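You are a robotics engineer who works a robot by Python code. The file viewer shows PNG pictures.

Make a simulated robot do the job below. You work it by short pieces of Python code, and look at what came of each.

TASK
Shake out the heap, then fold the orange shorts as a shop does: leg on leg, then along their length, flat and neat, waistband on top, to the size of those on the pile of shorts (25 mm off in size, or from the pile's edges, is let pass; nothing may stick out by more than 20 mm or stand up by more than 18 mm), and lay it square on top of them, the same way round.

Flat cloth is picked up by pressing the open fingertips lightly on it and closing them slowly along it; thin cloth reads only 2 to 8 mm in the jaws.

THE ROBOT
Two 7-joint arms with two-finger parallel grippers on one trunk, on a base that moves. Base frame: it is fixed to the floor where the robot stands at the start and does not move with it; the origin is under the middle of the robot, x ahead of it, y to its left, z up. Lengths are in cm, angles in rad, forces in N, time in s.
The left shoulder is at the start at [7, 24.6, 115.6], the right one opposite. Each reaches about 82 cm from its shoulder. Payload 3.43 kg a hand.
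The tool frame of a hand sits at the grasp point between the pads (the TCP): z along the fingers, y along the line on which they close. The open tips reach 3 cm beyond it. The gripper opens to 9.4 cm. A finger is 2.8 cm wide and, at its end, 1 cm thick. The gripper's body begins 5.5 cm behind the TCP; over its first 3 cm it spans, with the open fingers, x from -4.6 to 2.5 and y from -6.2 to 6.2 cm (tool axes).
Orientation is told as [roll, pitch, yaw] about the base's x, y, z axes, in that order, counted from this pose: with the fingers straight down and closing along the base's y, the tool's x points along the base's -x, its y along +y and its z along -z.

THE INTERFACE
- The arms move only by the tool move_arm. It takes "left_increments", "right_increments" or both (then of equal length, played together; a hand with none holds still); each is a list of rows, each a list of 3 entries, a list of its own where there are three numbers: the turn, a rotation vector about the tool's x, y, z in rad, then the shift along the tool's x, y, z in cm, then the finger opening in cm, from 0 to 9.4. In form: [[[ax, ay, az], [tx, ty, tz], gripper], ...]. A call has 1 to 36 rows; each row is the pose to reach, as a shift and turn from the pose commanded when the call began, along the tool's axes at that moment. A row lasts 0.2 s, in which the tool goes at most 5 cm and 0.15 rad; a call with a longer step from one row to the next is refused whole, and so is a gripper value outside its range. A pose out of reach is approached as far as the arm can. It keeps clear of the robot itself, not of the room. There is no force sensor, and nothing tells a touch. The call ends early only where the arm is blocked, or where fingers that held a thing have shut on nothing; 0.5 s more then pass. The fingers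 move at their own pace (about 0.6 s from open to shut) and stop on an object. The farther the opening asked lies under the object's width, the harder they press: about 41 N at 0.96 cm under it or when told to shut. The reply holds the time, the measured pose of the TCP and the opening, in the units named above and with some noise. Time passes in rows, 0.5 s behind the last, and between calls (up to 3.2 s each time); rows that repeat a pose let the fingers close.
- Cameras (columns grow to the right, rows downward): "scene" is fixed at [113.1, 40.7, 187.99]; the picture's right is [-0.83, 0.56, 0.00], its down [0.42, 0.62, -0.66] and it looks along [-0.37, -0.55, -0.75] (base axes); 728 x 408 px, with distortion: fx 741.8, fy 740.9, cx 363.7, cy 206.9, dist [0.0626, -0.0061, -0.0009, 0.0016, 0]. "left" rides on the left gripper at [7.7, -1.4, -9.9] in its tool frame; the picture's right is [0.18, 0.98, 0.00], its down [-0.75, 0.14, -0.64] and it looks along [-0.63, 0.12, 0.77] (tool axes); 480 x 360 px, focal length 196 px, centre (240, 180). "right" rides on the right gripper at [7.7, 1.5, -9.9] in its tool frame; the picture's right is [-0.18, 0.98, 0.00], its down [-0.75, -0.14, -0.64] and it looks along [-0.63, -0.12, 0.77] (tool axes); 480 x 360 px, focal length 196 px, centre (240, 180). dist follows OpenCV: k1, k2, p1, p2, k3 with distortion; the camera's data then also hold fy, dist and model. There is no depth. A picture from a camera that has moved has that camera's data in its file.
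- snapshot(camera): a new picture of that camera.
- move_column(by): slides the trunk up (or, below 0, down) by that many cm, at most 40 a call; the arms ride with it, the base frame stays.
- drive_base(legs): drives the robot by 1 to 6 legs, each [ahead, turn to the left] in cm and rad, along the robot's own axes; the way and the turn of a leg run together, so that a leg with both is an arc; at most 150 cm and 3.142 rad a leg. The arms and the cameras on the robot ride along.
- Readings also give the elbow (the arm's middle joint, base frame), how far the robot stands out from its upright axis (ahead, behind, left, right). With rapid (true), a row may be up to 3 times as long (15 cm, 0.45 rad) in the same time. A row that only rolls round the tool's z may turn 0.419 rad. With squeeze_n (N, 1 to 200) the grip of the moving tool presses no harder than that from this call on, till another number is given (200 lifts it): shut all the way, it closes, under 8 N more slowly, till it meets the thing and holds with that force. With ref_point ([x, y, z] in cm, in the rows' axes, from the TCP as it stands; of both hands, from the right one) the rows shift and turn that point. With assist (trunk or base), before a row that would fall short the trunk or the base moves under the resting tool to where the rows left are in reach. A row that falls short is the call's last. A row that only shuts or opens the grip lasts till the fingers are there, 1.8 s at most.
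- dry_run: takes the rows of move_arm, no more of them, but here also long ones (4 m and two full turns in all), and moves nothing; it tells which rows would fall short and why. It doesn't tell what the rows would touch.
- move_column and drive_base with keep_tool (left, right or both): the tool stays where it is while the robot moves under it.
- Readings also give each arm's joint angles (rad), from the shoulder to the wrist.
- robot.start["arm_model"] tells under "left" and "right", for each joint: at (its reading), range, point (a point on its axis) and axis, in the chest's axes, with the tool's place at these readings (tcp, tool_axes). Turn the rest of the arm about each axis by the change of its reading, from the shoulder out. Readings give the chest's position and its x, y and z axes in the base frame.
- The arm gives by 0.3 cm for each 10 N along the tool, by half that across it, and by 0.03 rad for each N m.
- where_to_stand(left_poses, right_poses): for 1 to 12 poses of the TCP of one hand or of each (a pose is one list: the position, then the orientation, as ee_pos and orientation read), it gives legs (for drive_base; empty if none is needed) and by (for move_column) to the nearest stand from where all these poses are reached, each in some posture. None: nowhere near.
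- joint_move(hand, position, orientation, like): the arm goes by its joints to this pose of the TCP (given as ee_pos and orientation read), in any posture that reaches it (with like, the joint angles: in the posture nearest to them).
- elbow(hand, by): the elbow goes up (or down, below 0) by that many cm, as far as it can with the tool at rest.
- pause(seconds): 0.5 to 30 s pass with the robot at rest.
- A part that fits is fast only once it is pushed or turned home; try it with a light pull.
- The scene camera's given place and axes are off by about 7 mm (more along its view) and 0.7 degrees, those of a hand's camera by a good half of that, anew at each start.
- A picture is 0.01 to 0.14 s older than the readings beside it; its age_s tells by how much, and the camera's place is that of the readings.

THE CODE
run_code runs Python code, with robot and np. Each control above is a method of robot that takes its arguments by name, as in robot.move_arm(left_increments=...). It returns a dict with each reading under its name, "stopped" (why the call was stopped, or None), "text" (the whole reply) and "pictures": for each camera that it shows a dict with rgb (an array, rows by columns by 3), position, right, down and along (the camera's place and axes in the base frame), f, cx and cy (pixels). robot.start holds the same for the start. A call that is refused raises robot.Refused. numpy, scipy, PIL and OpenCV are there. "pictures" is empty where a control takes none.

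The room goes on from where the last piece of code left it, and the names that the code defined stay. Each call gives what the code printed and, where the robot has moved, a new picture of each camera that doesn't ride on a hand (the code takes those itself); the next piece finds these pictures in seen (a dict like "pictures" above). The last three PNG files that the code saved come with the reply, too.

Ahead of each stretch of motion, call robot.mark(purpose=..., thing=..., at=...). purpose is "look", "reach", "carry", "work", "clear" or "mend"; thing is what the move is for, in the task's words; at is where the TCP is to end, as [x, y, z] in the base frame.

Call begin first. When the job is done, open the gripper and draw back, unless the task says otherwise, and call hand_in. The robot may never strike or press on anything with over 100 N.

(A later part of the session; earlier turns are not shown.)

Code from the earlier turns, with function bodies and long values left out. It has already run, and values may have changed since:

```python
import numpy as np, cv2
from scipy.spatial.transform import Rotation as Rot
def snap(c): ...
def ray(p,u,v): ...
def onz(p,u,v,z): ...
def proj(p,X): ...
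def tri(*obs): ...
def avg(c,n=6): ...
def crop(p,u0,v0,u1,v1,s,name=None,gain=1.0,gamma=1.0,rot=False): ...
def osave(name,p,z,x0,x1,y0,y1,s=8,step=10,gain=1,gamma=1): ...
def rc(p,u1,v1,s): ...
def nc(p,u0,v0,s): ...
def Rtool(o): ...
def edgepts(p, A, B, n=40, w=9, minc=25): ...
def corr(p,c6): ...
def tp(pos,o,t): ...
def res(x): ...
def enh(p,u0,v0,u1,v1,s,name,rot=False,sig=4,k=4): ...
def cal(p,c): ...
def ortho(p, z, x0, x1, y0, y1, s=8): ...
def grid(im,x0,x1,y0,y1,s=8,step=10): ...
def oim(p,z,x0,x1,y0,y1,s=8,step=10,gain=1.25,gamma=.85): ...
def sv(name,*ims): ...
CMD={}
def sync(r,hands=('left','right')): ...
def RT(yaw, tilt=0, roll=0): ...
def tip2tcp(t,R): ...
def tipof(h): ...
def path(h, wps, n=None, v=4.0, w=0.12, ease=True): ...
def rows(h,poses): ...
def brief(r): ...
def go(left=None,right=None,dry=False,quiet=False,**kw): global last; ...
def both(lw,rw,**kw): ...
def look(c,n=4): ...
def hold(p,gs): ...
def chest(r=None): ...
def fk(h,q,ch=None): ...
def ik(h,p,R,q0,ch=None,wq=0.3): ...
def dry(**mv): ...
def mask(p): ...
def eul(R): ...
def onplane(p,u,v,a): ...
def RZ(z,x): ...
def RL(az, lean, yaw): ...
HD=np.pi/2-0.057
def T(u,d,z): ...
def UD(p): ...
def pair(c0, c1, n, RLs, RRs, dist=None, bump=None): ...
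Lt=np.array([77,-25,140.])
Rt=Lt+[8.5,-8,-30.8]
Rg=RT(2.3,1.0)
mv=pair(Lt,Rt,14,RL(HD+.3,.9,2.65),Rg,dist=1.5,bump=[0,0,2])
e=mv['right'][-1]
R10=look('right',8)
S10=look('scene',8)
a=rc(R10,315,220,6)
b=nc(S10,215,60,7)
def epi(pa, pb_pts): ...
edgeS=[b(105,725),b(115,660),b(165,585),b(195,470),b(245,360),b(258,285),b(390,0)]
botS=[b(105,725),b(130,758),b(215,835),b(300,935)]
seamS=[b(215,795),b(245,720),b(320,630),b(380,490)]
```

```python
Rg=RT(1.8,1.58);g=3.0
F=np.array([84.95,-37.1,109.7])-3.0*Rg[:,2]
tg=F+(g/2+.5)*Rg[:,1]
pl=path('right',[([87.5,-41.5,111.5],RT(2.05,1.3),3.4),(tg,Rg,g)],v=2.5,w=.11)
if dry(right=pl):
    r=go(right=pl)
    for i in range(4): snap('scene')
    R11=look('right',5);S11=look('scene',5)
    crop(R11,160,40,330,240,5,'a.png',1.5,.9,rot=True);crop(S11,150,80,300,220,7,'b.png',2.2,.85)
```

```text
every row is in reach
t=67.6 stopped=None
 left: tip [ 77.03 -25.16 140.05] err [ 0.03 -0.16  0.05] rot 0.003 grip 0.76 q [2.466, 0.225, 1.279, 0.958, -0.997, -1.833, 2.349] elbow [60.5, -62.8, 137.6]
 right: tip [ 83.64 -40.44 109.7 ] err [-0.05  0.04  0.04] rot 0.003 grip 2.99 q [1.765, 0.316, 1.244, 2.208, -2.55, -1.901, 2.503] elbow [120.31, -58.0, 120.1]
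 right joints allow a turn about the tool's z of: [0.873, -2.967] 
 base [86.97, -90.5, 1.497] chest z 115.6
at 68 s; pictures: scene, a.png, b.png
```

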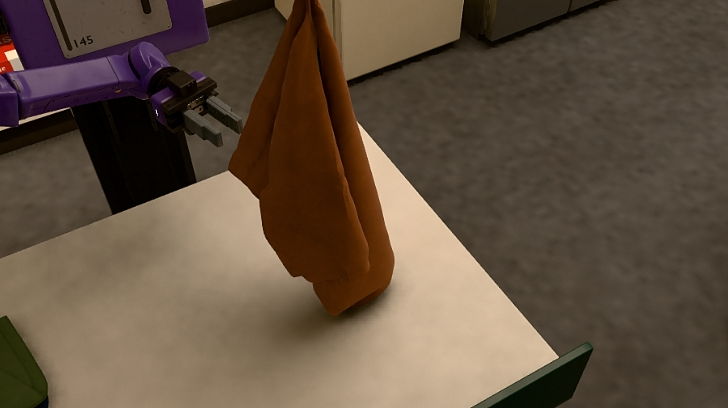

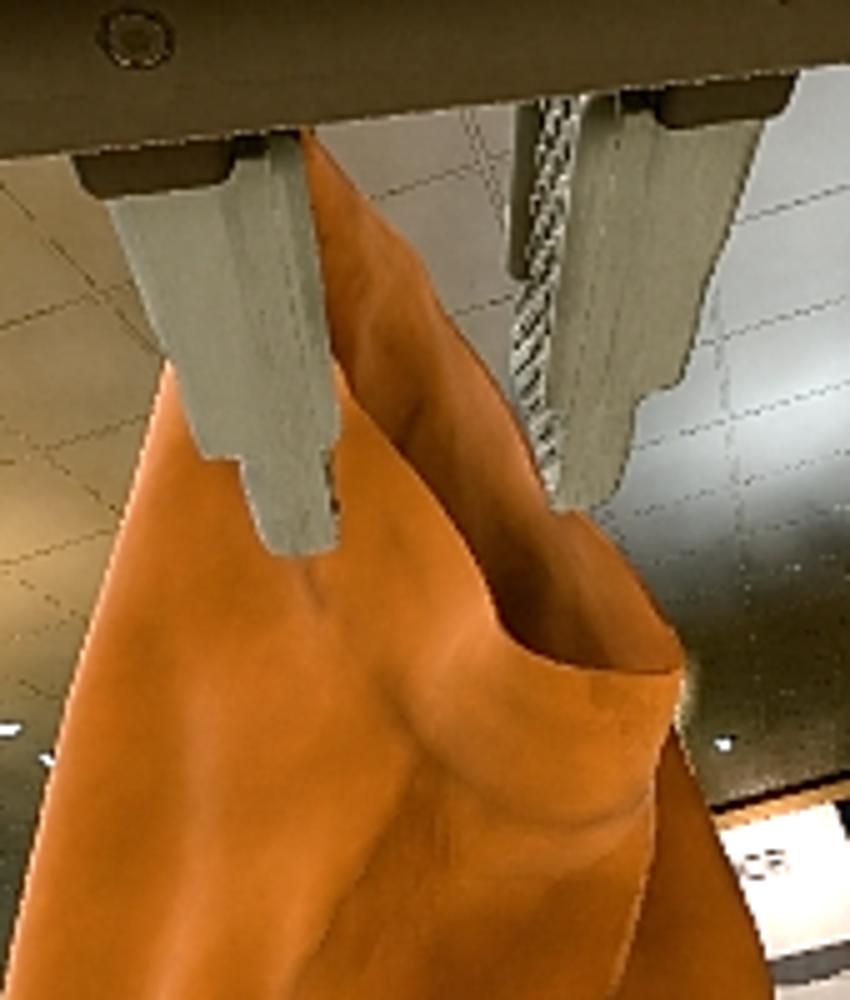

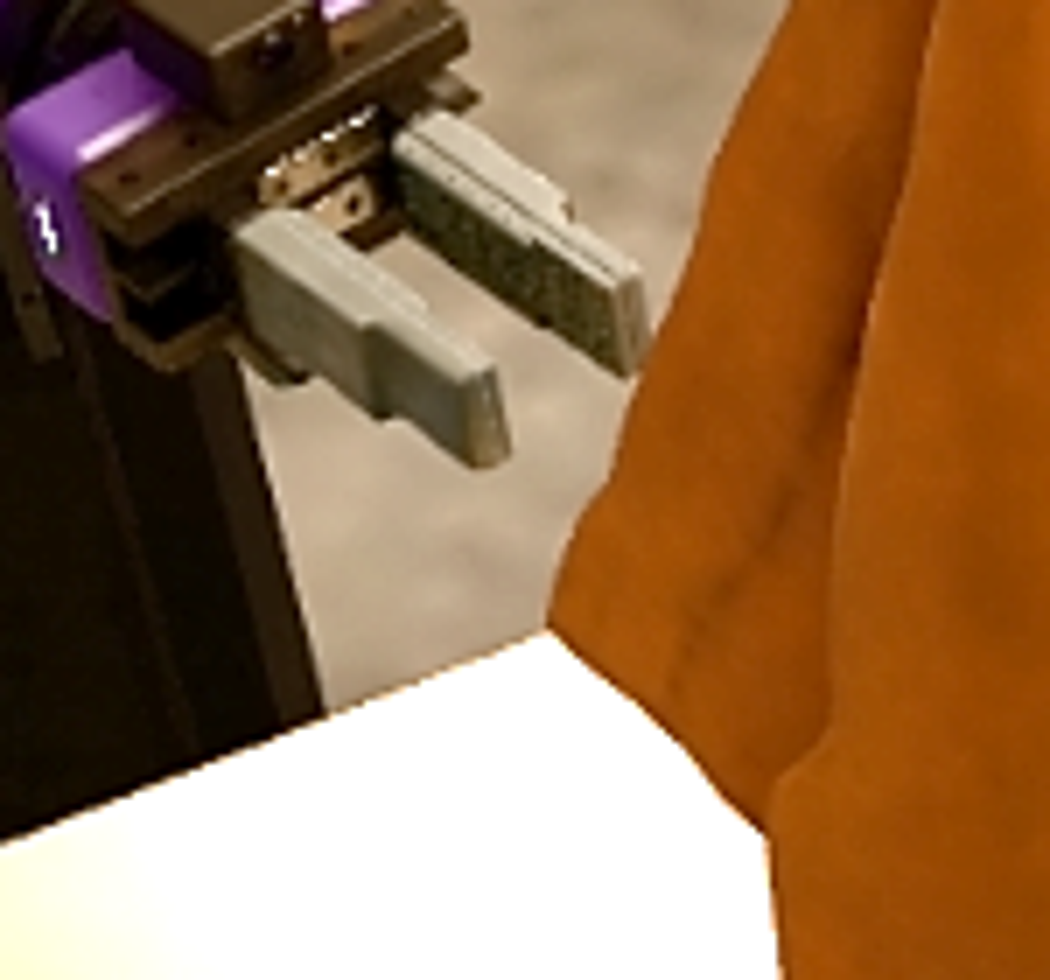

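```python
for i in range(12):
    p=snap('scene');m=mask(p);m[:140]=0;m[185:]=0;m[:,:200]=0
    vv,uu=np.nonzero(m);k=np.argmin(uu);print(uu[k],vv[k],end=' | ')
R11=look('right',5);S11=look('scene',5)
crop(R11,160,40,330,240,5,'a.png',1.5,.9,rot=True);crop(S11,150,80,300,220,7,'b.png',2.2,.85)
enh(R11,160,40,330,240,5,'c.png',True,4,4)
```

```text
228 167 | 228 167 | 228 166 | 228 167 | 228 167 | 228 167 | 228 167 | 228 166 | 228 167 | 228 166 | 228 167 | 228 166 |
at 68 s; pictures: a.png, b.png, c.png
```

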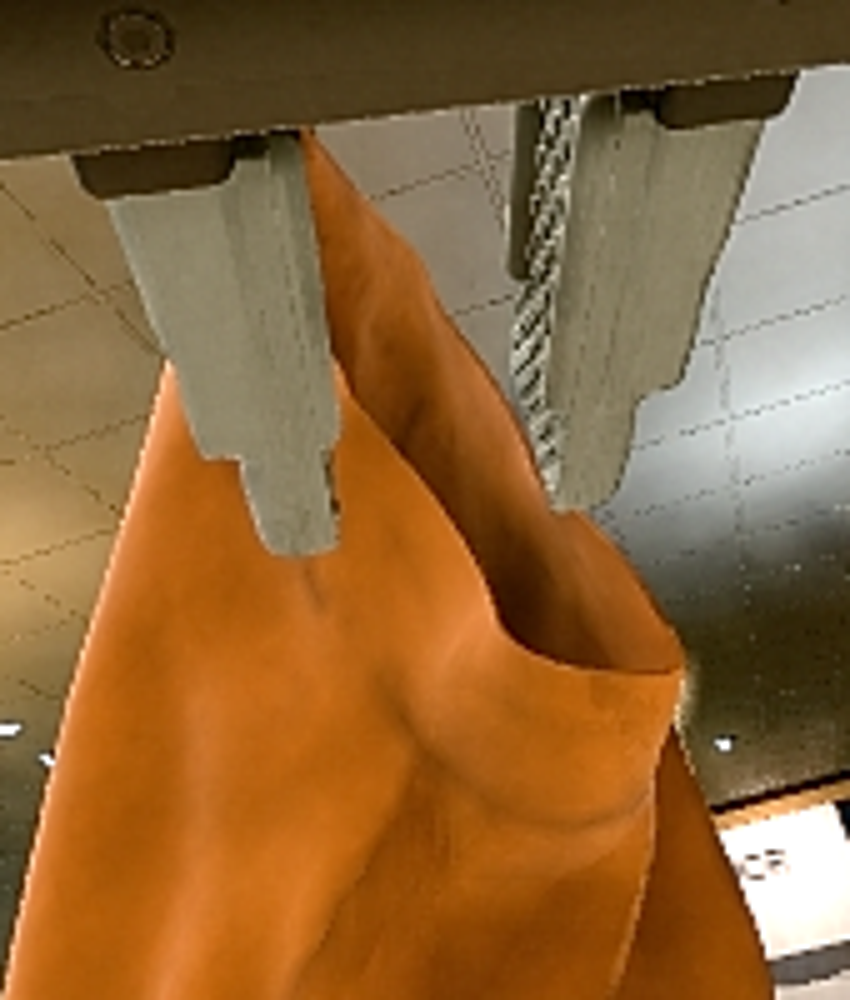

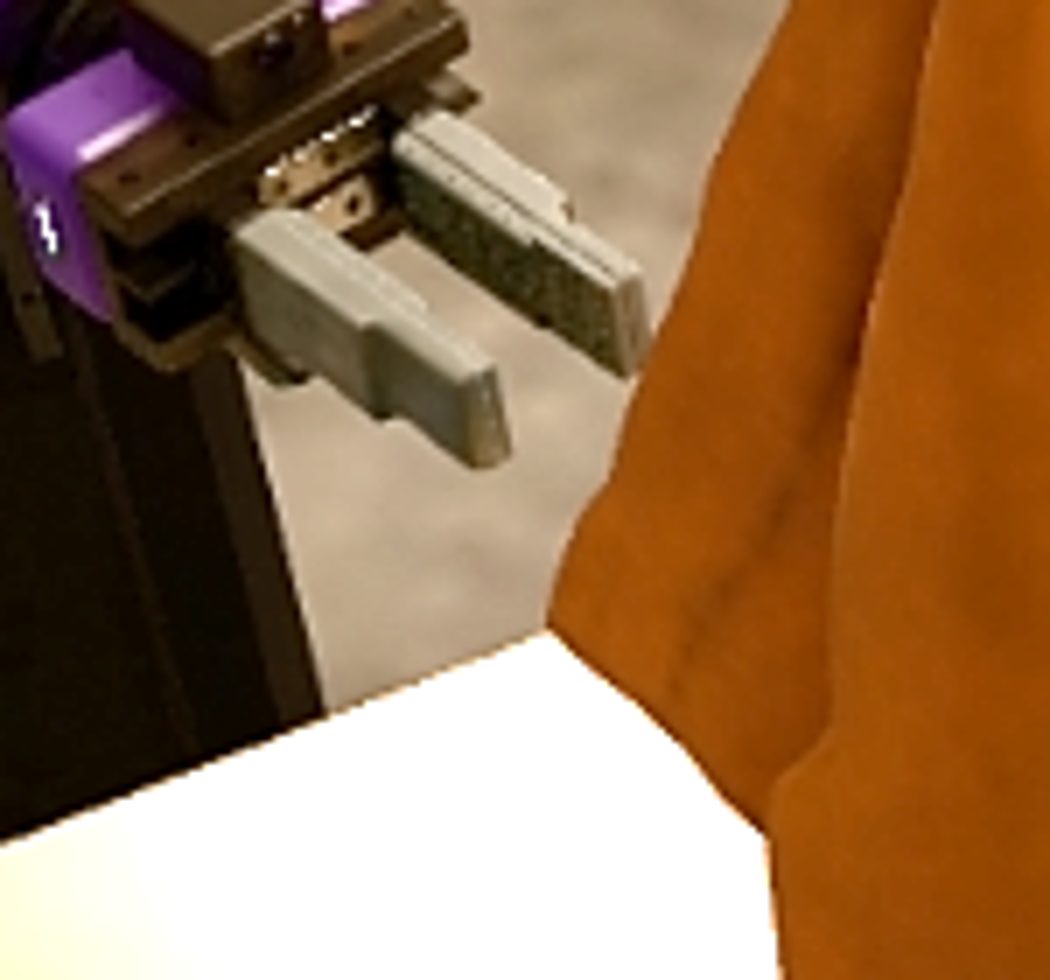

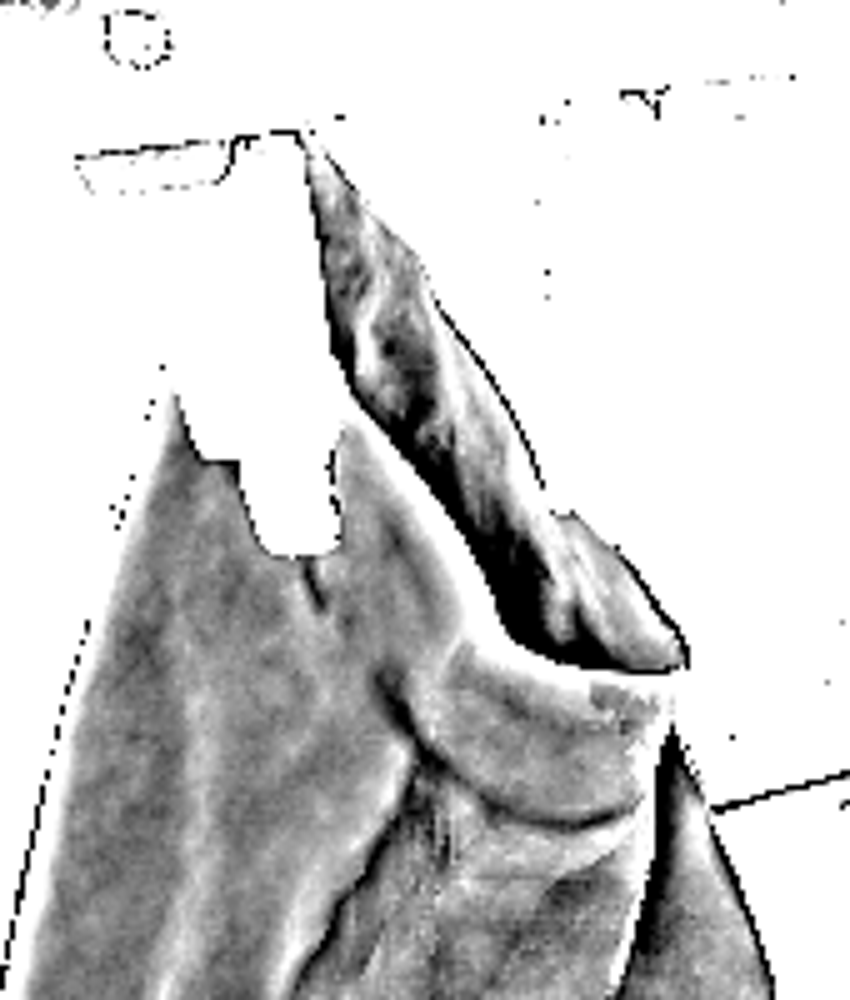

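```python
a1=rc(R11,330,240,5);b1=nc(S11,150,80,7)
print('corner',tri(a1(683,668),b1(548,622)))
edgeS=[b1(548,622),b1(575,520),b1(610,475),b1(640,375),b1(695,250),b1(710,170),b1(790,0)]
for q in [(640,575),(570,510),(500,390),(410,245)]: print('far edge',epi(a1(*q),edgeS))
print('band seam end',epi(a1(652,800),[b1(668,700),b1(660,715),b1(690,630)]))
nearR10=[a(300,860),a(250,840),a(222,805),a(212,760),a(218,710),a(240,650),a(250,590),a(250,550)]
for q in [(600,672),(540,657),(503,625),(480,565),(430,490)]: print('near',q,epi(a1(*q),nearR10))
print(R11['position'])
```

```text
corner (array([ 86.44, -36.27, 106.99]), [0.02, 0.02])
far edge (np.float64(0.03379900559104629), array([ 86.28, -35.39, 109.08]), array([230.054, 162.179]))
far edge (np.float64(0.0025090224536958115), array([ 85.35, -35.43, 110.72]), array([234.226, 151.607]))
far edge (np.float64(0.016082978400447305), array([ 84.54, -33.63, 115.11]), array([241.071, 134.762]))
far edge (np.float64(0.021767167841892292), array([ 82.83, -30.86, 123.2 ]), array([254.762,  97.202]))
band seam end (np.float64(0.007720482177011827), array([ 85.31, -33.62, 105.73]), array([244.286, 182.143]))
near (600, 672) (np.float64(0.009941644125188803), array([ 85.08, -36.71, 107.14]), array([265.694,  76.944]))
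near (540, 657) (np.float64(0.0051478847129065464), array([ 84.19, -36.92, 107.56]), array([274.694,  81.701]))
near (503, 625) (np.float64(0.008456067309303787), array([ 83.7 , -36.89, 108.26]), array([278.903,  89.896]))
near (480, 565) (np.float64(0.0014500011163694094), array([ 83.41, -35.86, 109.9 ]), array([275.458, 110.417]))
near (430, 490) (np.float64(0.7668142682114587), array([ 82.86, -35.11, 111.8 ]), array([273.333, 128.333]))
[ 85.33  -53.392 101.822]
at 68 s; pictures: none, as the robot has not moved
```

```python
R1_=RT(1.85,1.5);R2_=RT(1.92,1.35)
w1=np.array([84.9,-37.4,109.1])+2*R1_[:,1];w2=np.array([83.8,-33.8,108.2])+2*R2_[:,1]
pl=path('right',[(w1,R1_,3),(w2,R2_,3)],v=1.3,w=.06)
r=go(right=pl)
R12=look('right',3);S12=look('scene',3)
crop(R12,150,40,340,240,5,'a.png',1.5,.9,rot=True);crop(S12,150,80,300,220,7,'b.png',2.2,.85)
```

```text
t=69.6 stopped=None
 left: tip [ 77.03 -25.16 140.05] err [ 0.03 -0.16  0.05] rot 0.003 grip 0.76 q [2.466, 0.225, 1.279, 0.958, -0.997, -1.831, 2.349] elbow [60.5, -62.8, 137.6]
 right: tip [ 81.9  -34.45 108.15] err [-0.02  0.03 -0.06] rot 0.004 grip 2.99 q [1.904, 0.332, 1.213, 2.025, -2.494, -1.337, 2.232] elbow [120.7, -59.0, 123.9]
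 right joints allow a turn about the tool's z of: [1.745, -2.618] 
 base [86.97, -90.5, 1.497] chest z 115.6
at 70 s; pictures: scene, a.png, b.png
```

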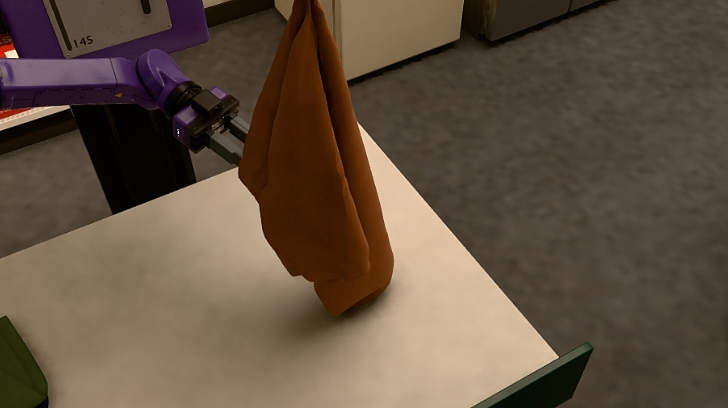

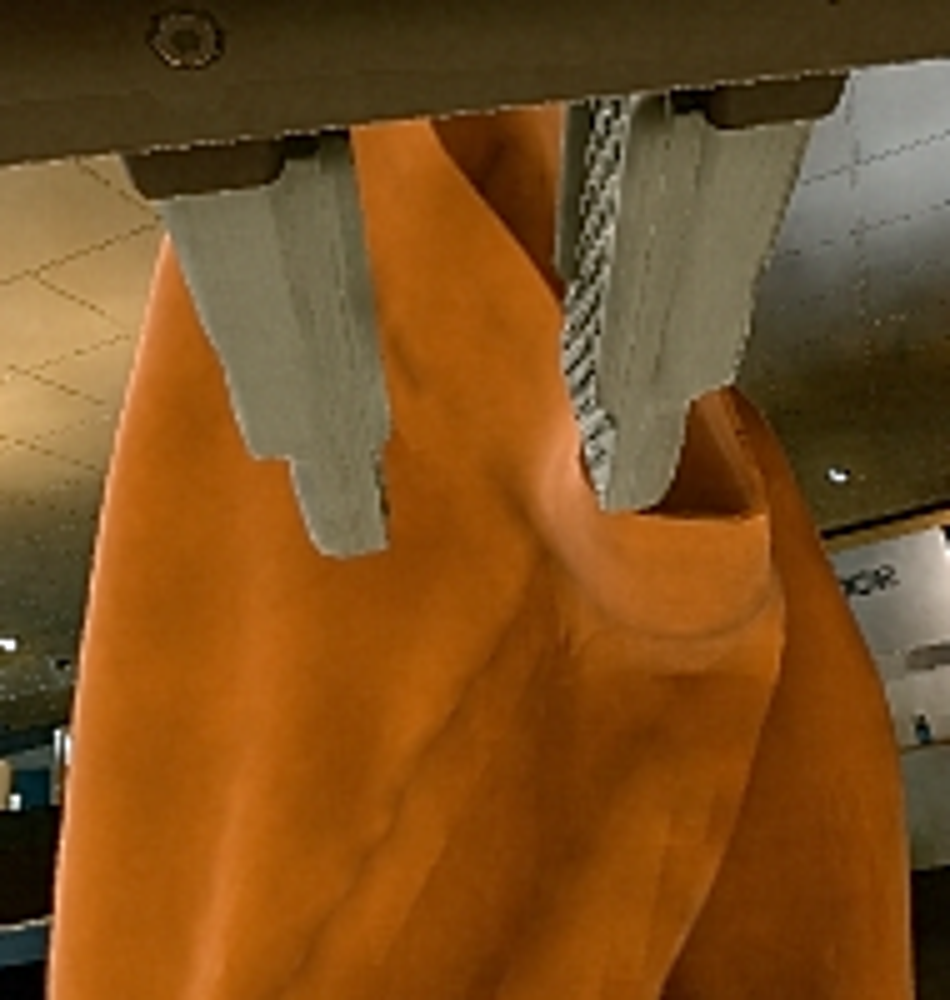

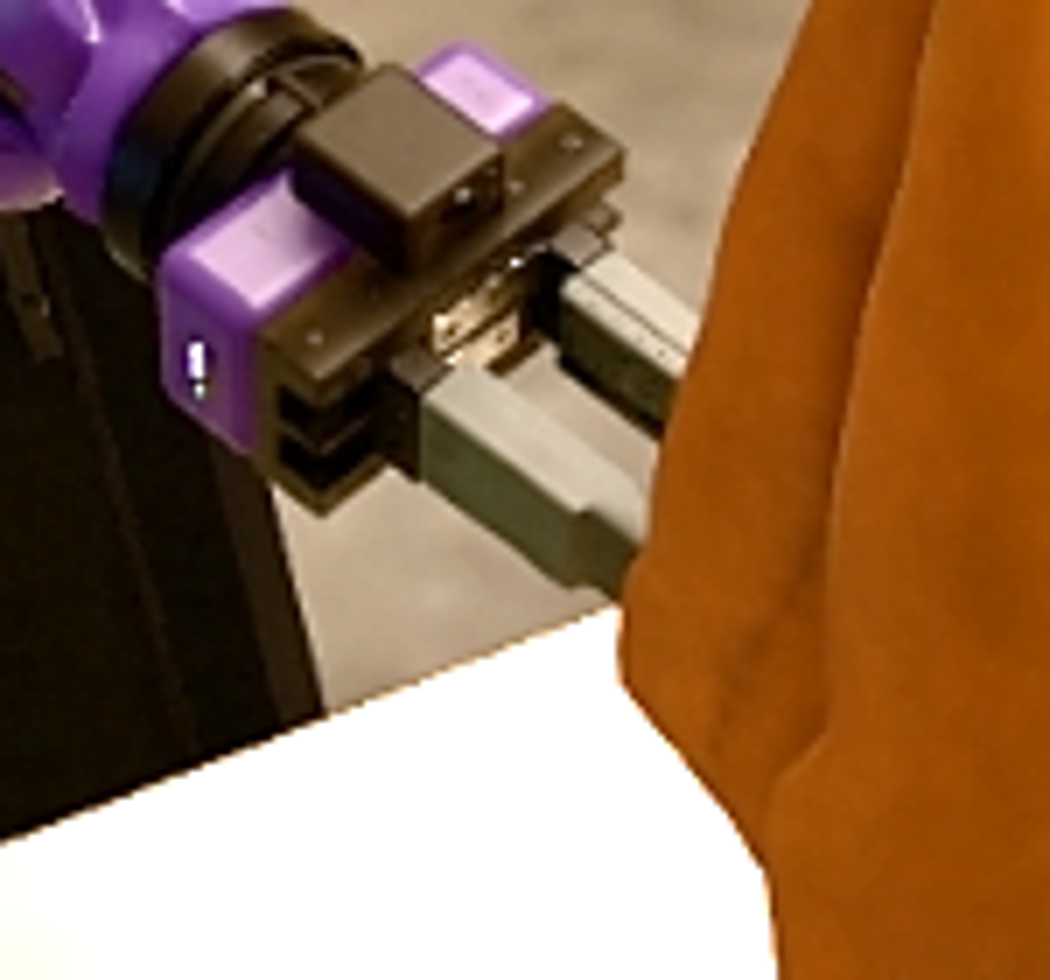

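```python
w3=tipof('right')+np.array([0.2,-0.4,1.3])
pl=path('right',[(w3,RT(1.92,1.4),3)],n=2,ease=False)
r=go(right=pl)
R13=look('right',2);S13=look('scene',2)
crop(R13,150,40,340,240,5,'a.png',1.5,.9,rot=True);crop(S13,150,80,300,220,7,'b.png',2.2,.85)
```

```text
t=71.2 stopped=None
 left: tip [ 77.03 -25.16 140.05] err [ 0.03 -0.16  0.05] rot 0.003 grip 0.76 q [2.466, 0.225, 1.279, 0.958, -0.997, -1.831, 2.349] elbow [60.5, -62.8, 137.6]
 right: tip [ 82.06 -34.84 109.45] err [-0.06  0.04 -0.05] rot 0.001 grip 2.99 q [1.906, 0.346, 1.222, 2.051, -2.527, -1.37, 2.26] elbow [121.1, -59.1, 123.9]
 right joints allow a turn about the tool's z of: [1.745, -2.618] 
 base [86.97, -90.5, 1.497] chest z 115.6
at 71 s; pictures: scene, a.png, b.png
```

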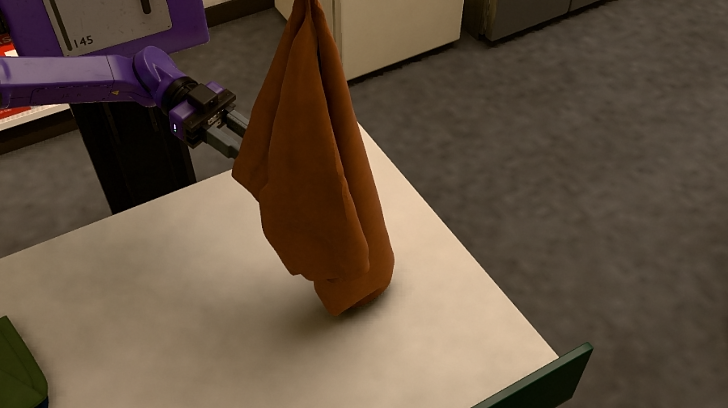

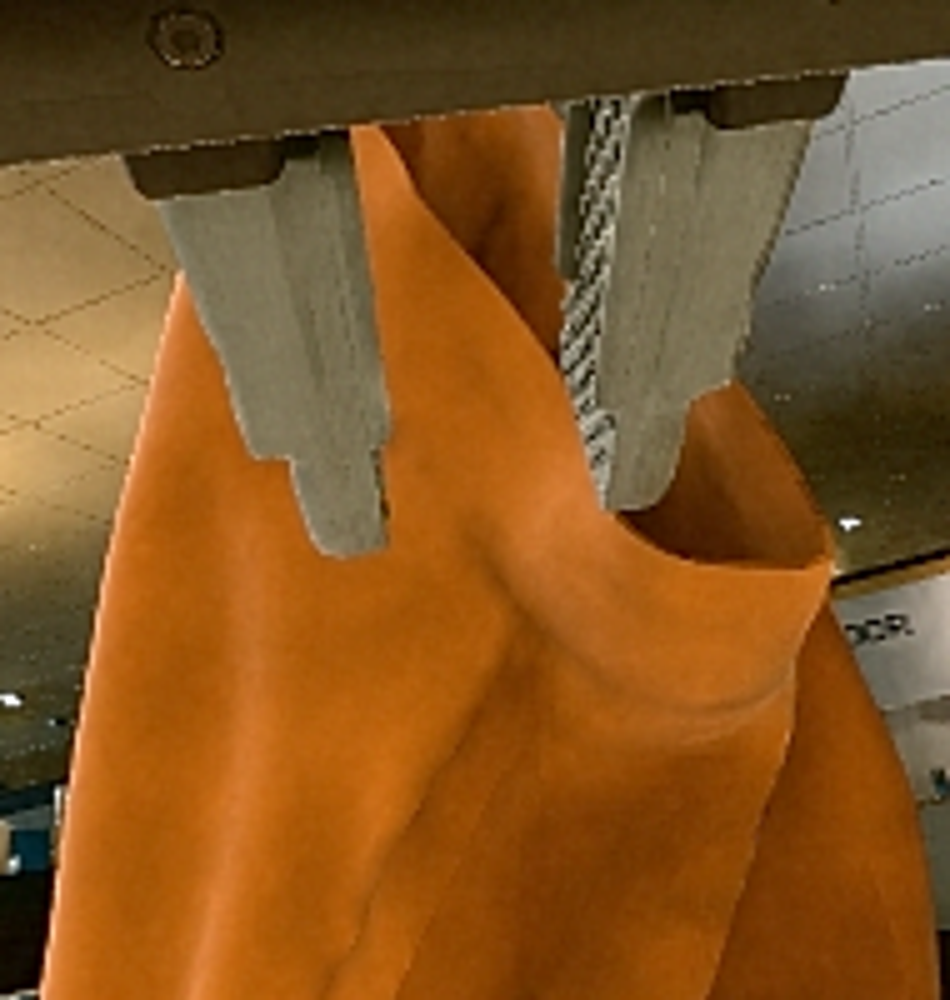

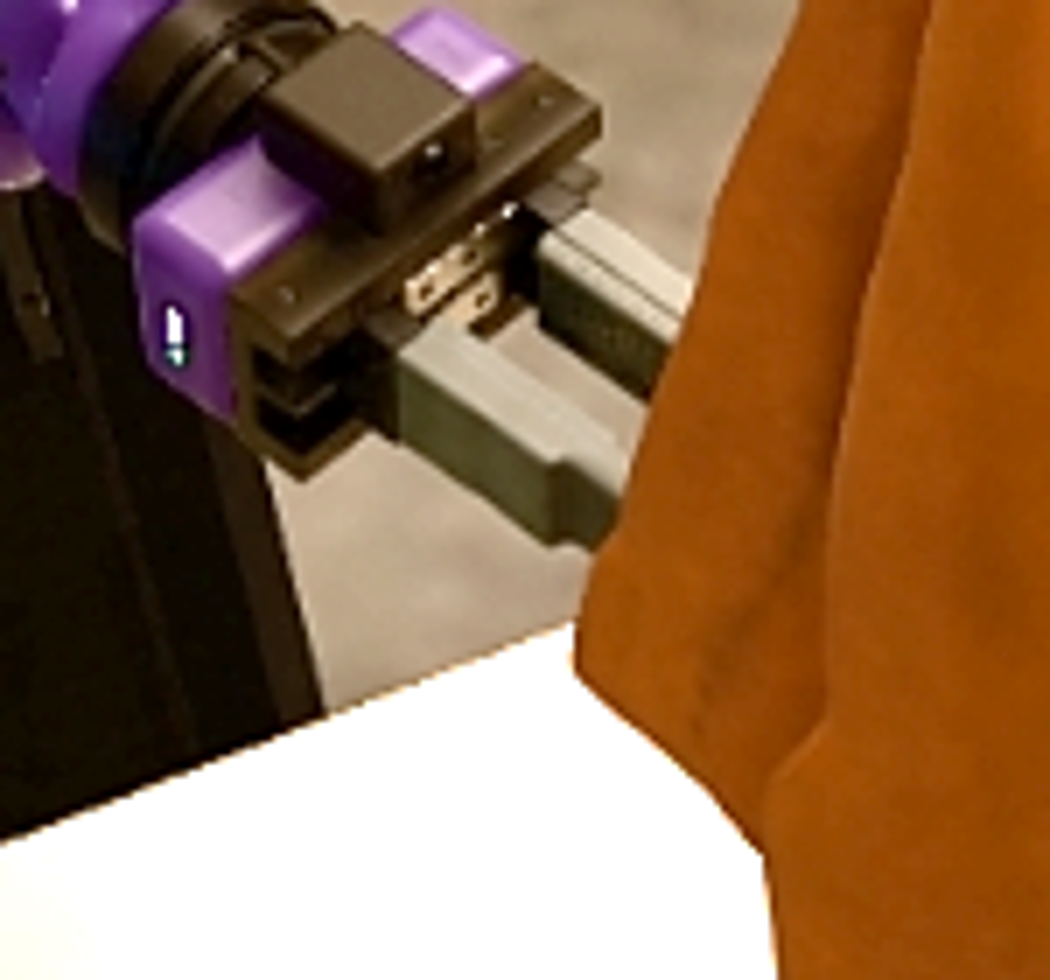

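```python
a3=rc(R13,340,240,5);b3=nc(S13,150,80,7)
def intool(h,X): return (CMD[h][1].T@(np.array(X)-tipof(h))).round(2)
X=tri(a3(832,565),b3(575,668));print(X,intool('right',X[0]))
edgeS=[b3(575,668),b3(582,600),b3(592,555),b3(615,525),b3(640,420),b3(690,300),b3(720,185),b3(800,10)]
for q in [(800,500),(765,430),(738,385)]:
    e=epi(a3(*q),edgeS);print(e,intool('right',e[1]))
# rays of the near edge, cut by planes ahead of the tips
for q in [(720,565),(650,540),(608,510),(575,420),(550,355),(480,270)]:
    o,d=ray(*a3(*q));n=CMD['right'][1][:,2]
    print(q,[intool('right',o+d*((tipof('right')+k*n-o)@n)/(d@n)) for k in (-1,0,1)])
for q in [(608,510),(660,505),(385,548),(322,553)]:
    o,d=ray(*a3(*q));print('tips',intool('right',o+d*((tipof('right')-o)@n)/(d@n)))
```

```text
(array([ 86.41, -35.13, 106.56]), [0.05, 0.05]) [ 3.19 -3.95 -1.17]
(np.float64(0.005007260198848531), array([ 86.25, -35.11, 107.49]), array([232.643, 170.571])) [ 2.26 -3.8  -1.26]
(np.float64(0.01770417219087548), array([ 86.11, -34.91, 108.62]), array([233.143, 165.714])) [ 1.1  -3.74 -1.22]
(np.float64(0.0037268610067576497), array([ 85.96, -34.69, 109.46]), array([233.917, 162.232])) [ 0.23 -3.67 -1.11]
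(720, 565) [array([ 2.85, -2.54, -1.  ]), array([ 2.43, -2.86,  0.  ]), array([ 2.02, -3.19,  1.  ])]
(650, 540) [array([ 2.35, -1.74, -1.  ]), array([ 1.89, -2.  ,  0.  ]), array([ 1.43, -2.25,  1.  ])]
(608, 510) [array([ 1.82, -1.3 , -1.  ]), array([ 1.32, -1.52, -0.  ]), array([ 0.82, -1.75,  1.  ])]
(575, 420) [array([ 0.34, -1.19, -1.  ]), array([-0.29, -1.41, -0.  ]), array([-0.91, -1.62,  1.  ])]
(550, 355) [array([-0.87, -1.09, -1.  ]), array([-1.6 , -1.29, -0.  ]), array([-2.32, -1.49,  1.  ])]
(480, 270) [array([-2.77, -0.33, -1.  ]), array([-3.65, -0.47,  0.  ]), array([-4.54, -0.61,  1.  ])]
tips [ 1.32 -1.52 -0.  ]
tips [ 1.38 -2.3  -0.  ]
tips [ 1.34  1.75 -0.  ]
tips [1.26 2.63 0.  ]
at 71 s; pictures: none, as the robot has not moved
```

```python
Rg=CMD['right'][1];t0=tipof('right')
pl=[(tip2tcp(t0+Rg@np.array(v),Rg),Rg,3) for v in [(0,-.6,-.1),(0,-.75,.2),(0.1,-.65,1.0),(0.25,-.45,1.8),(0.35,-.3,2.3)]]
r=go(right=pl)
R13=look('right',2);S13=look('scene',2)
crop(R13,150,40,340,240,5,'a.png',1.5,.9,rot=True);crop(S13,150,80,300,220,7,'b.png',2.2,.85)
```

```text
t=73.6 stopped=None
 left: tip [ 77.05 -25.16 140.05] err [ 0.05 -0.16  0.05] rot 0.003 grip 0.76 q [2.466, 0.225, 1.279, 0.958, -0.997, -1.831, 2.349] elbow [60.5, -62.8, 137.6]
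 right: tip [ 81.6  -32.63 108.72] err [-0.05  0.08 -0.04] rot 0.002 grip 2.99 q [1.888, 0.316, 1.204, 1.963, -2.569, -1.304, 2.246] elbow [120.2, -58.7, 123.5]
 right joints allow a turn about the tool's z of: [1.571, -2.443] 
 base [86.97, -90.5, 1.497] chest z 115.6
at 74 s; pictures: scene, a.png, b.png
```

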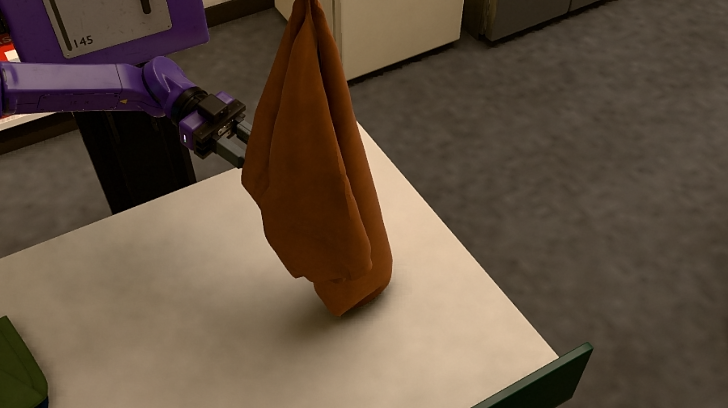

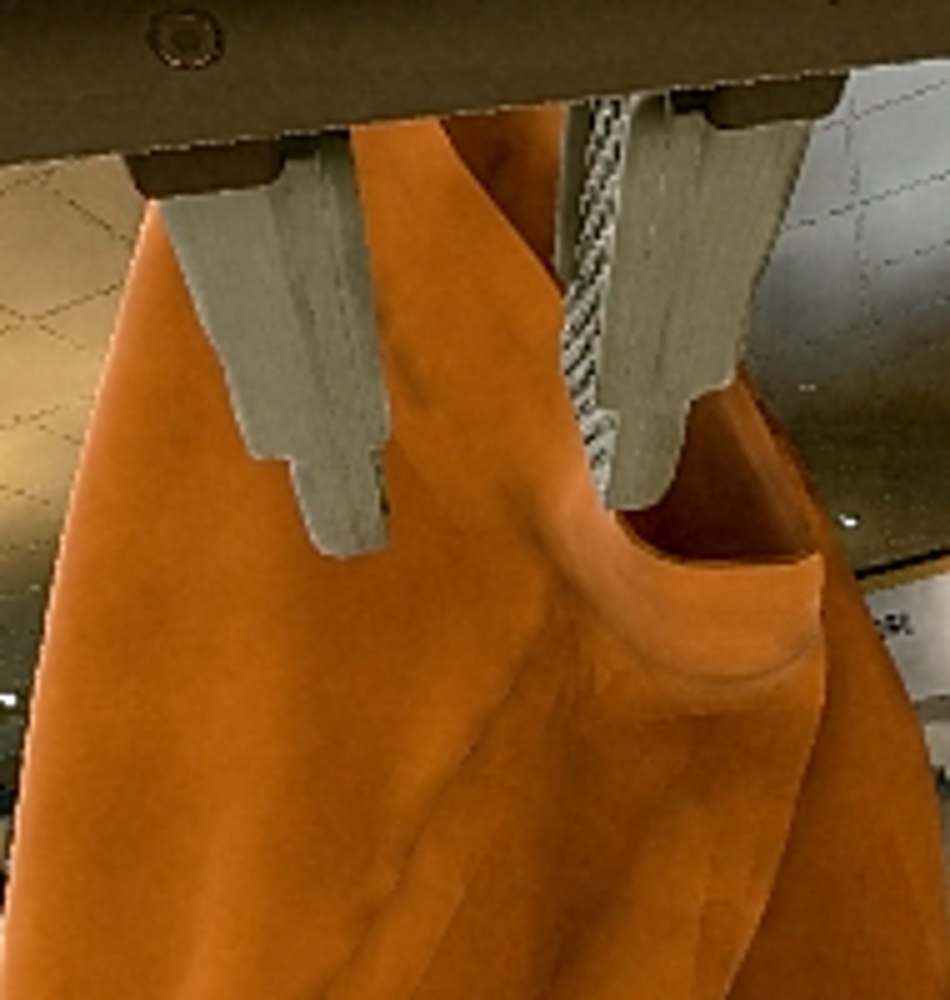

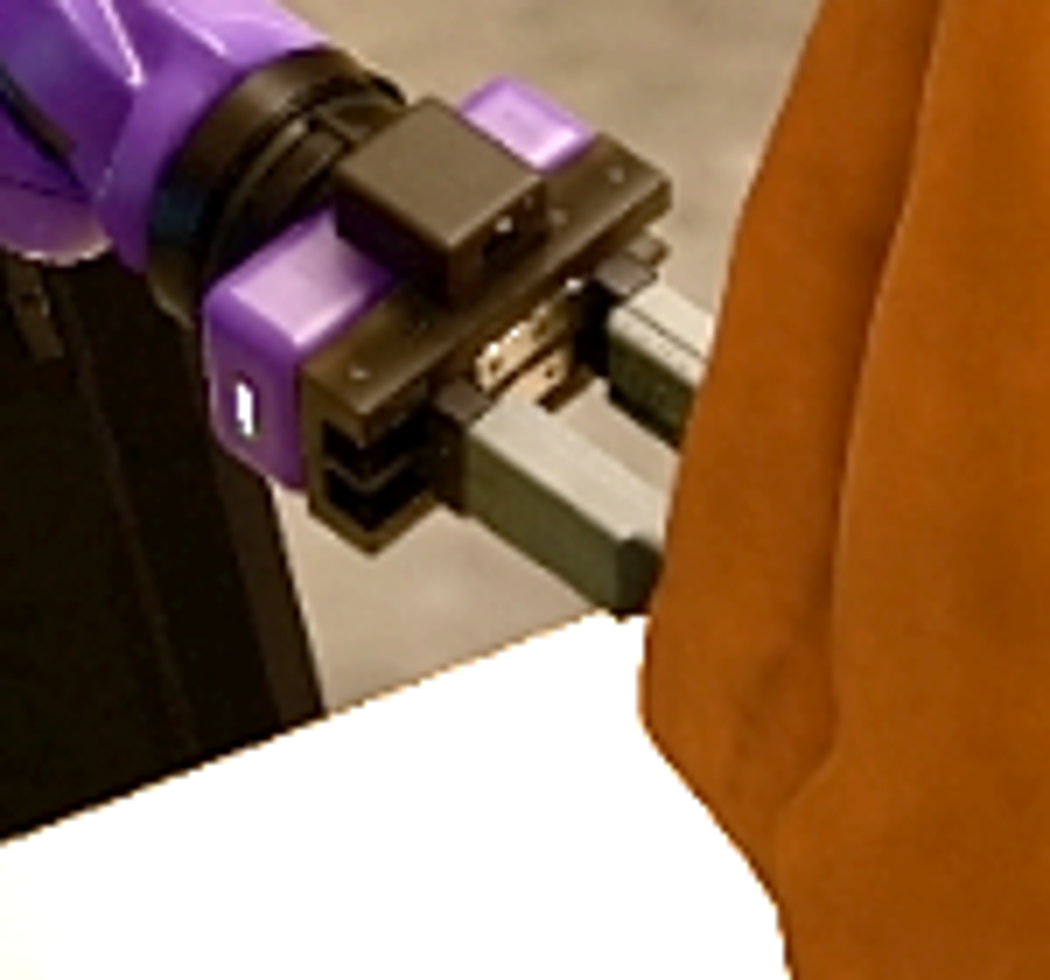

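```python
Rg=CMD['right'][1];t0=tipof('right')
pl=[(tip2tcp(t0+Rg@np.array(v),Rg),Rg,3) for v in [(0,-.8,-.5),(0,-1.6,-1.3),(0,-2.2,-2.0)]]
r=go(right=pl)
R13=look('right',2);S13=look('scene',2)
crop(R13,150,40,340,240,5,'a.png',1.5,.9,rot=True);crop(S13,150,80,300,220,7,'b.png',2.2,.85)
```

```text
t=75.0 stopped=None
 left: tip [ 77.07 -25.18 140.06] err [ 0.07 -0.18  0.06] rot 0.003 grip 0.76 q [2.466, 0.225, 1.279, 0.958, -0.997, -1.831, 2.349] elbow [60.5, -62.8, 137.6]
 right: tip [ 84.37 -33.78 109.04] err [-0.02  0.02 -0.06] rot 0.002 grip 2.99 q [1.913, 0.415, 1.189, 2.066, -2.587, -1.302, 2.246] elbow [123.0, -59.79, 123.8]
 right joints allow a turn about the tool's z of: [1.745, -2.618] 
 base [86.97, -90.5, 1.497] chest z 115.6
at 75 s; pictures: scene, a.png, b.png
```

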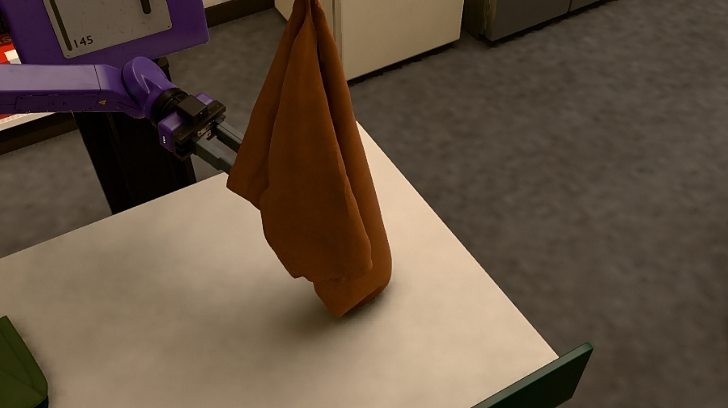

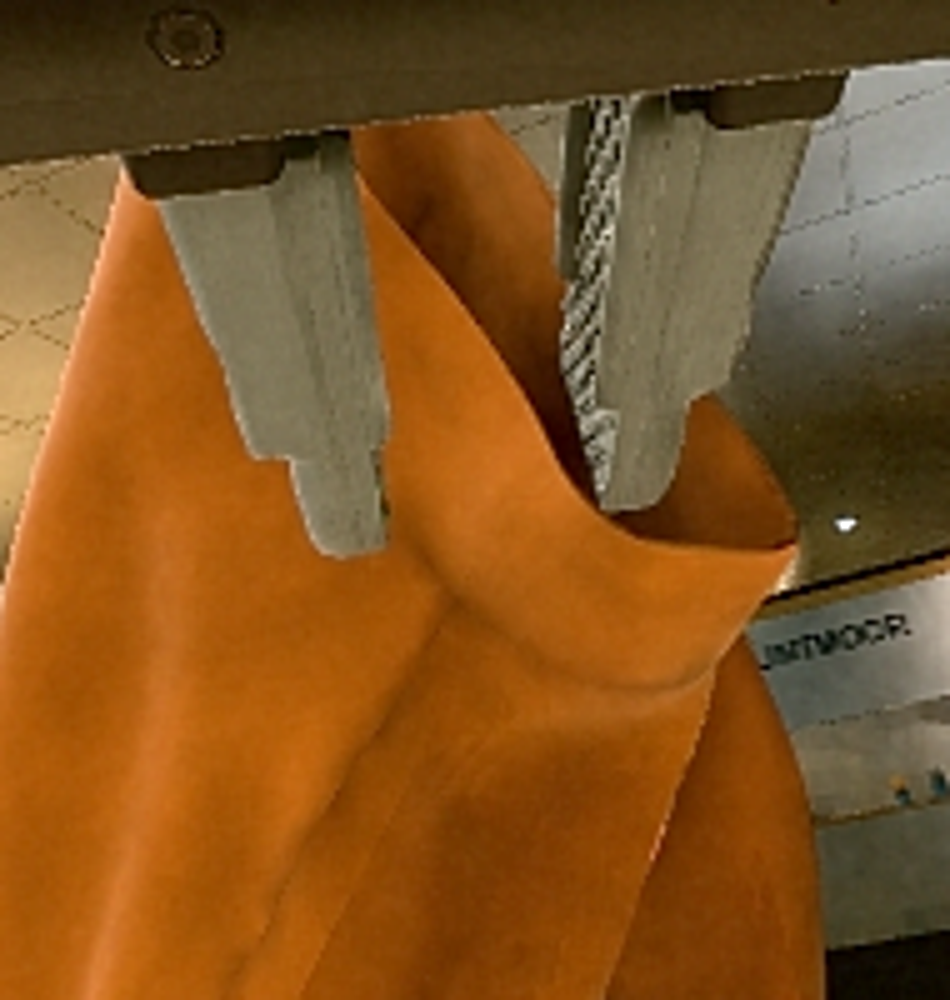

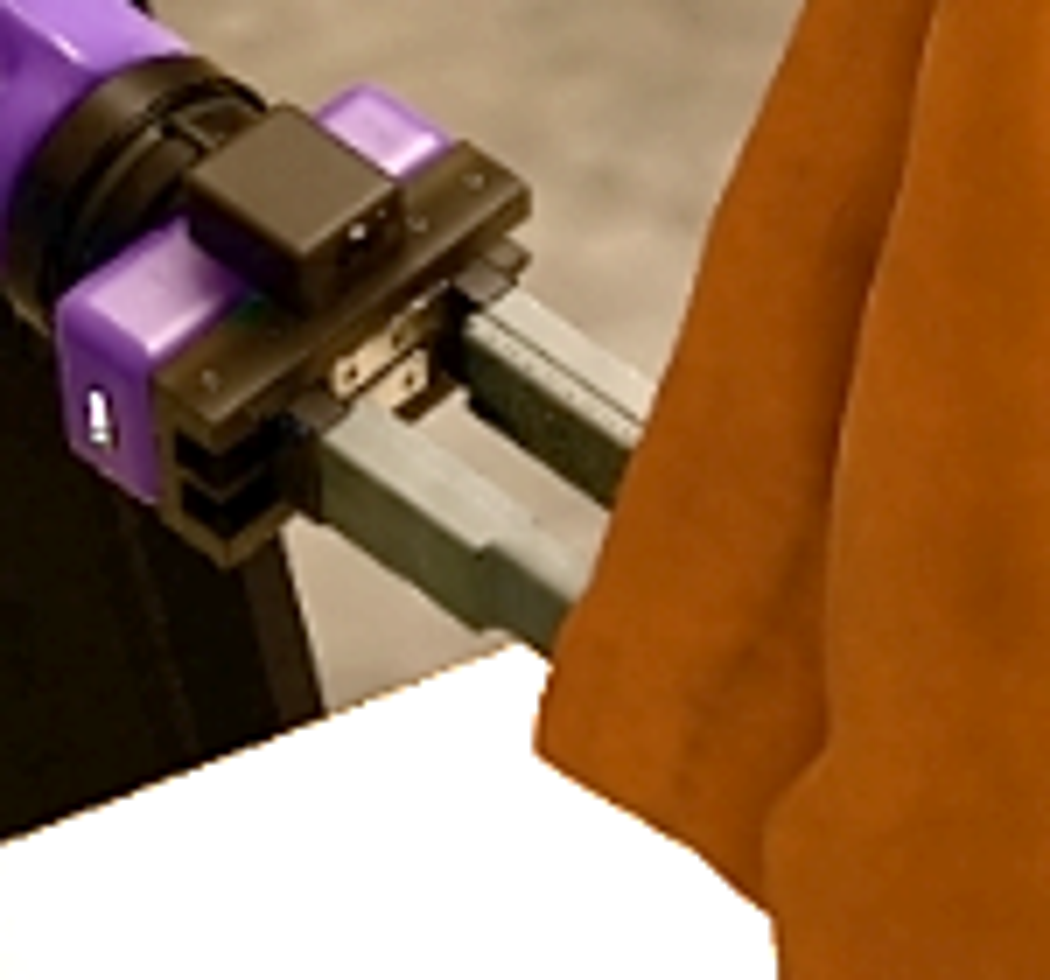

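```python
a3=rc(R13,340,240,5);b3=nc(S13,150,80,7)
X=tri(a3(797,545),b3(535,748));print(X,intool('right',X[0]))
edgeS=[b3(535,748),b3(552,660),b3(580,605),b3(615,490),b3(660,400),b3(715,210),b3(805,0)]
for q in [(780,480),(745,430),(710,395),(555,205),(495,118)]:
    e=epi(a3(*q),edgeS);print(q,round(e[0],2),intool('right',e[1]))
e=epi(a3(714,665),[b3(600,790),b3(670,835),b3(700,855)]);print('band end',e,intool('right',e[1]))
n=CMD['right'][1][:,2]
for q in [(720,548),(640,538),(590,503),(555,450),(510,365),(440,275),(365,190),(455,600)]:
    o,d=ray(*a3(*q))
    print(q,[intool('right',o+d*((tipof('right')+k*n-o)@n)/(d@n)) for k in (-1,0,1,3)])
```

```text
(array([ 88.3 , -33.36, 106.67]), [0.03, 0.03]) [ 2.55 -3.83 -0.49]
(780, 480) 0.02 [ 1.33 -4.2  -0.02]
(745, 430) 0.02 [ 0.4  -3.99 -0.04]
(710, 395) 0.03 [-0.19 -3.54 -0.26]
(555, 205) 0.02 [-5.36 -2.23  0.33]
(495, 118) 0.0 [-9.2  -1.75  1.24]
band end (np.float64(0.07062760177659612), array([ 86.5 , -29.41, 105.91]), array([250.   , 202.143])) [ 2.57 -3.49  3.9 ]
(720, 548) [array([ 2.64, -2.63, -1.  ]), array([ 2.2 , -2.96,  0.  ]), array([ 1.77, -3.29,  1.  ]), array([ 0.9 , -3.95,  3.  ])]
(640, 538) [array([ 2.31, -1.64, -1.  ]), array([ 1.85, -1.88, -0.  ]), array([ 1.39, -2.13,  1.  ]), array([ 0.46, -2.62,  3.  ])]
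(590, 503) [array([ 1.69, -1.11, -1.  ]), array([ 1.18, -1.31,  0.  ]), array([ 0.66, -1.51,  1.  ]), array([-0.37, -1.92,  3.  ])]
(555, 450) [array([ 0.79, -0.82, -1.  ]), array([ 0.2, -1. , -0. ]), array([-0.39, -1.17,  1.  ]), array([-1.57, -1.53,  3.  ])]
(510, 365) [array([-0.78, -0.47, -1.  ]), array([-1.5 , -0.62, -0.  ]), array([-2.22, -0.77,  1.  ]), array([-3.67, -1.07,  3.  ])]
(440, 275) [array([-2.77,  0.31, -1.  ]), array([-3.66,  0.23, -0.  ]), array([-4.54,  0.15,  1.  ]), array([-6.31, -0.02,  3.  ])]
(365, 190) [array([-4.98,  1.33, -1.  ]), array([-6.05,  1.33, -0.  ]), array([-7.12,  1.33,  1.  ]), array([-9.26,  1.33,  3.  ])]
(455, 600) [array([ 2.72,  0.9 , -1.  ]), array([ 2.29,  0.87, -0.  ]), array([1.86, 0.84, 1.  ]), array([1.01, 0.77, 3.  ])]
at 75 s; pictures: none, as the robot has not moved
```

```python
Rg=CMD['right'][1];t0=tipof('right');pl=[]
for v,ro in [((-.9,-2.15,.1),-.15),((-1.1,-2.1,.7),-.28),((-1.0,-1.9,1.4),-.33),((-.7,-1.5,1.9),-.33),((-.5,-1.1,2.0),-.33)]:
    R=Rg@Rot.from_euler('z',ro).as_matrix();pl.append((tip2tcp(t0+Rg@np.array(v)+2*R[:,1],R),R,3))
r=go(right=pl)
R13=look('right',2);S13=look('scene',2)
crop(R13,150,40,340,240,5,'a.png',1.5,.9,rot=True);crop(S13,150,80,300,220,7,'b.png',2.2,.85)
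```

```text
t=78.3 stopped=None
 left: tip [ 77.06 -25.18 140.06] err [ 0.06 -0.18  0.06] rot 0.003 grip 0.76 q [2.466, 0.225, 1.279, 0.958, -0.997, -1.831, 2.349] elbow [60.5, -62.8, 137.6]
 right: tip [ 82.95 -32.23 108.58] err [-0.03  0.02 -0.05] rot 0.004 grip 2.99 q [1.995, 0.311, 1.1, 1.981, -2.581, -1.253, 2.007] elbow [120.2, -59.6, 126.0]
 right joints allow a turn about the tool's z of: [2.094, -2.094] 
 base [86.97, -90.5, 1.497] chest z 115.6
at 79 s; pictures: scene, a.png, b.png
```

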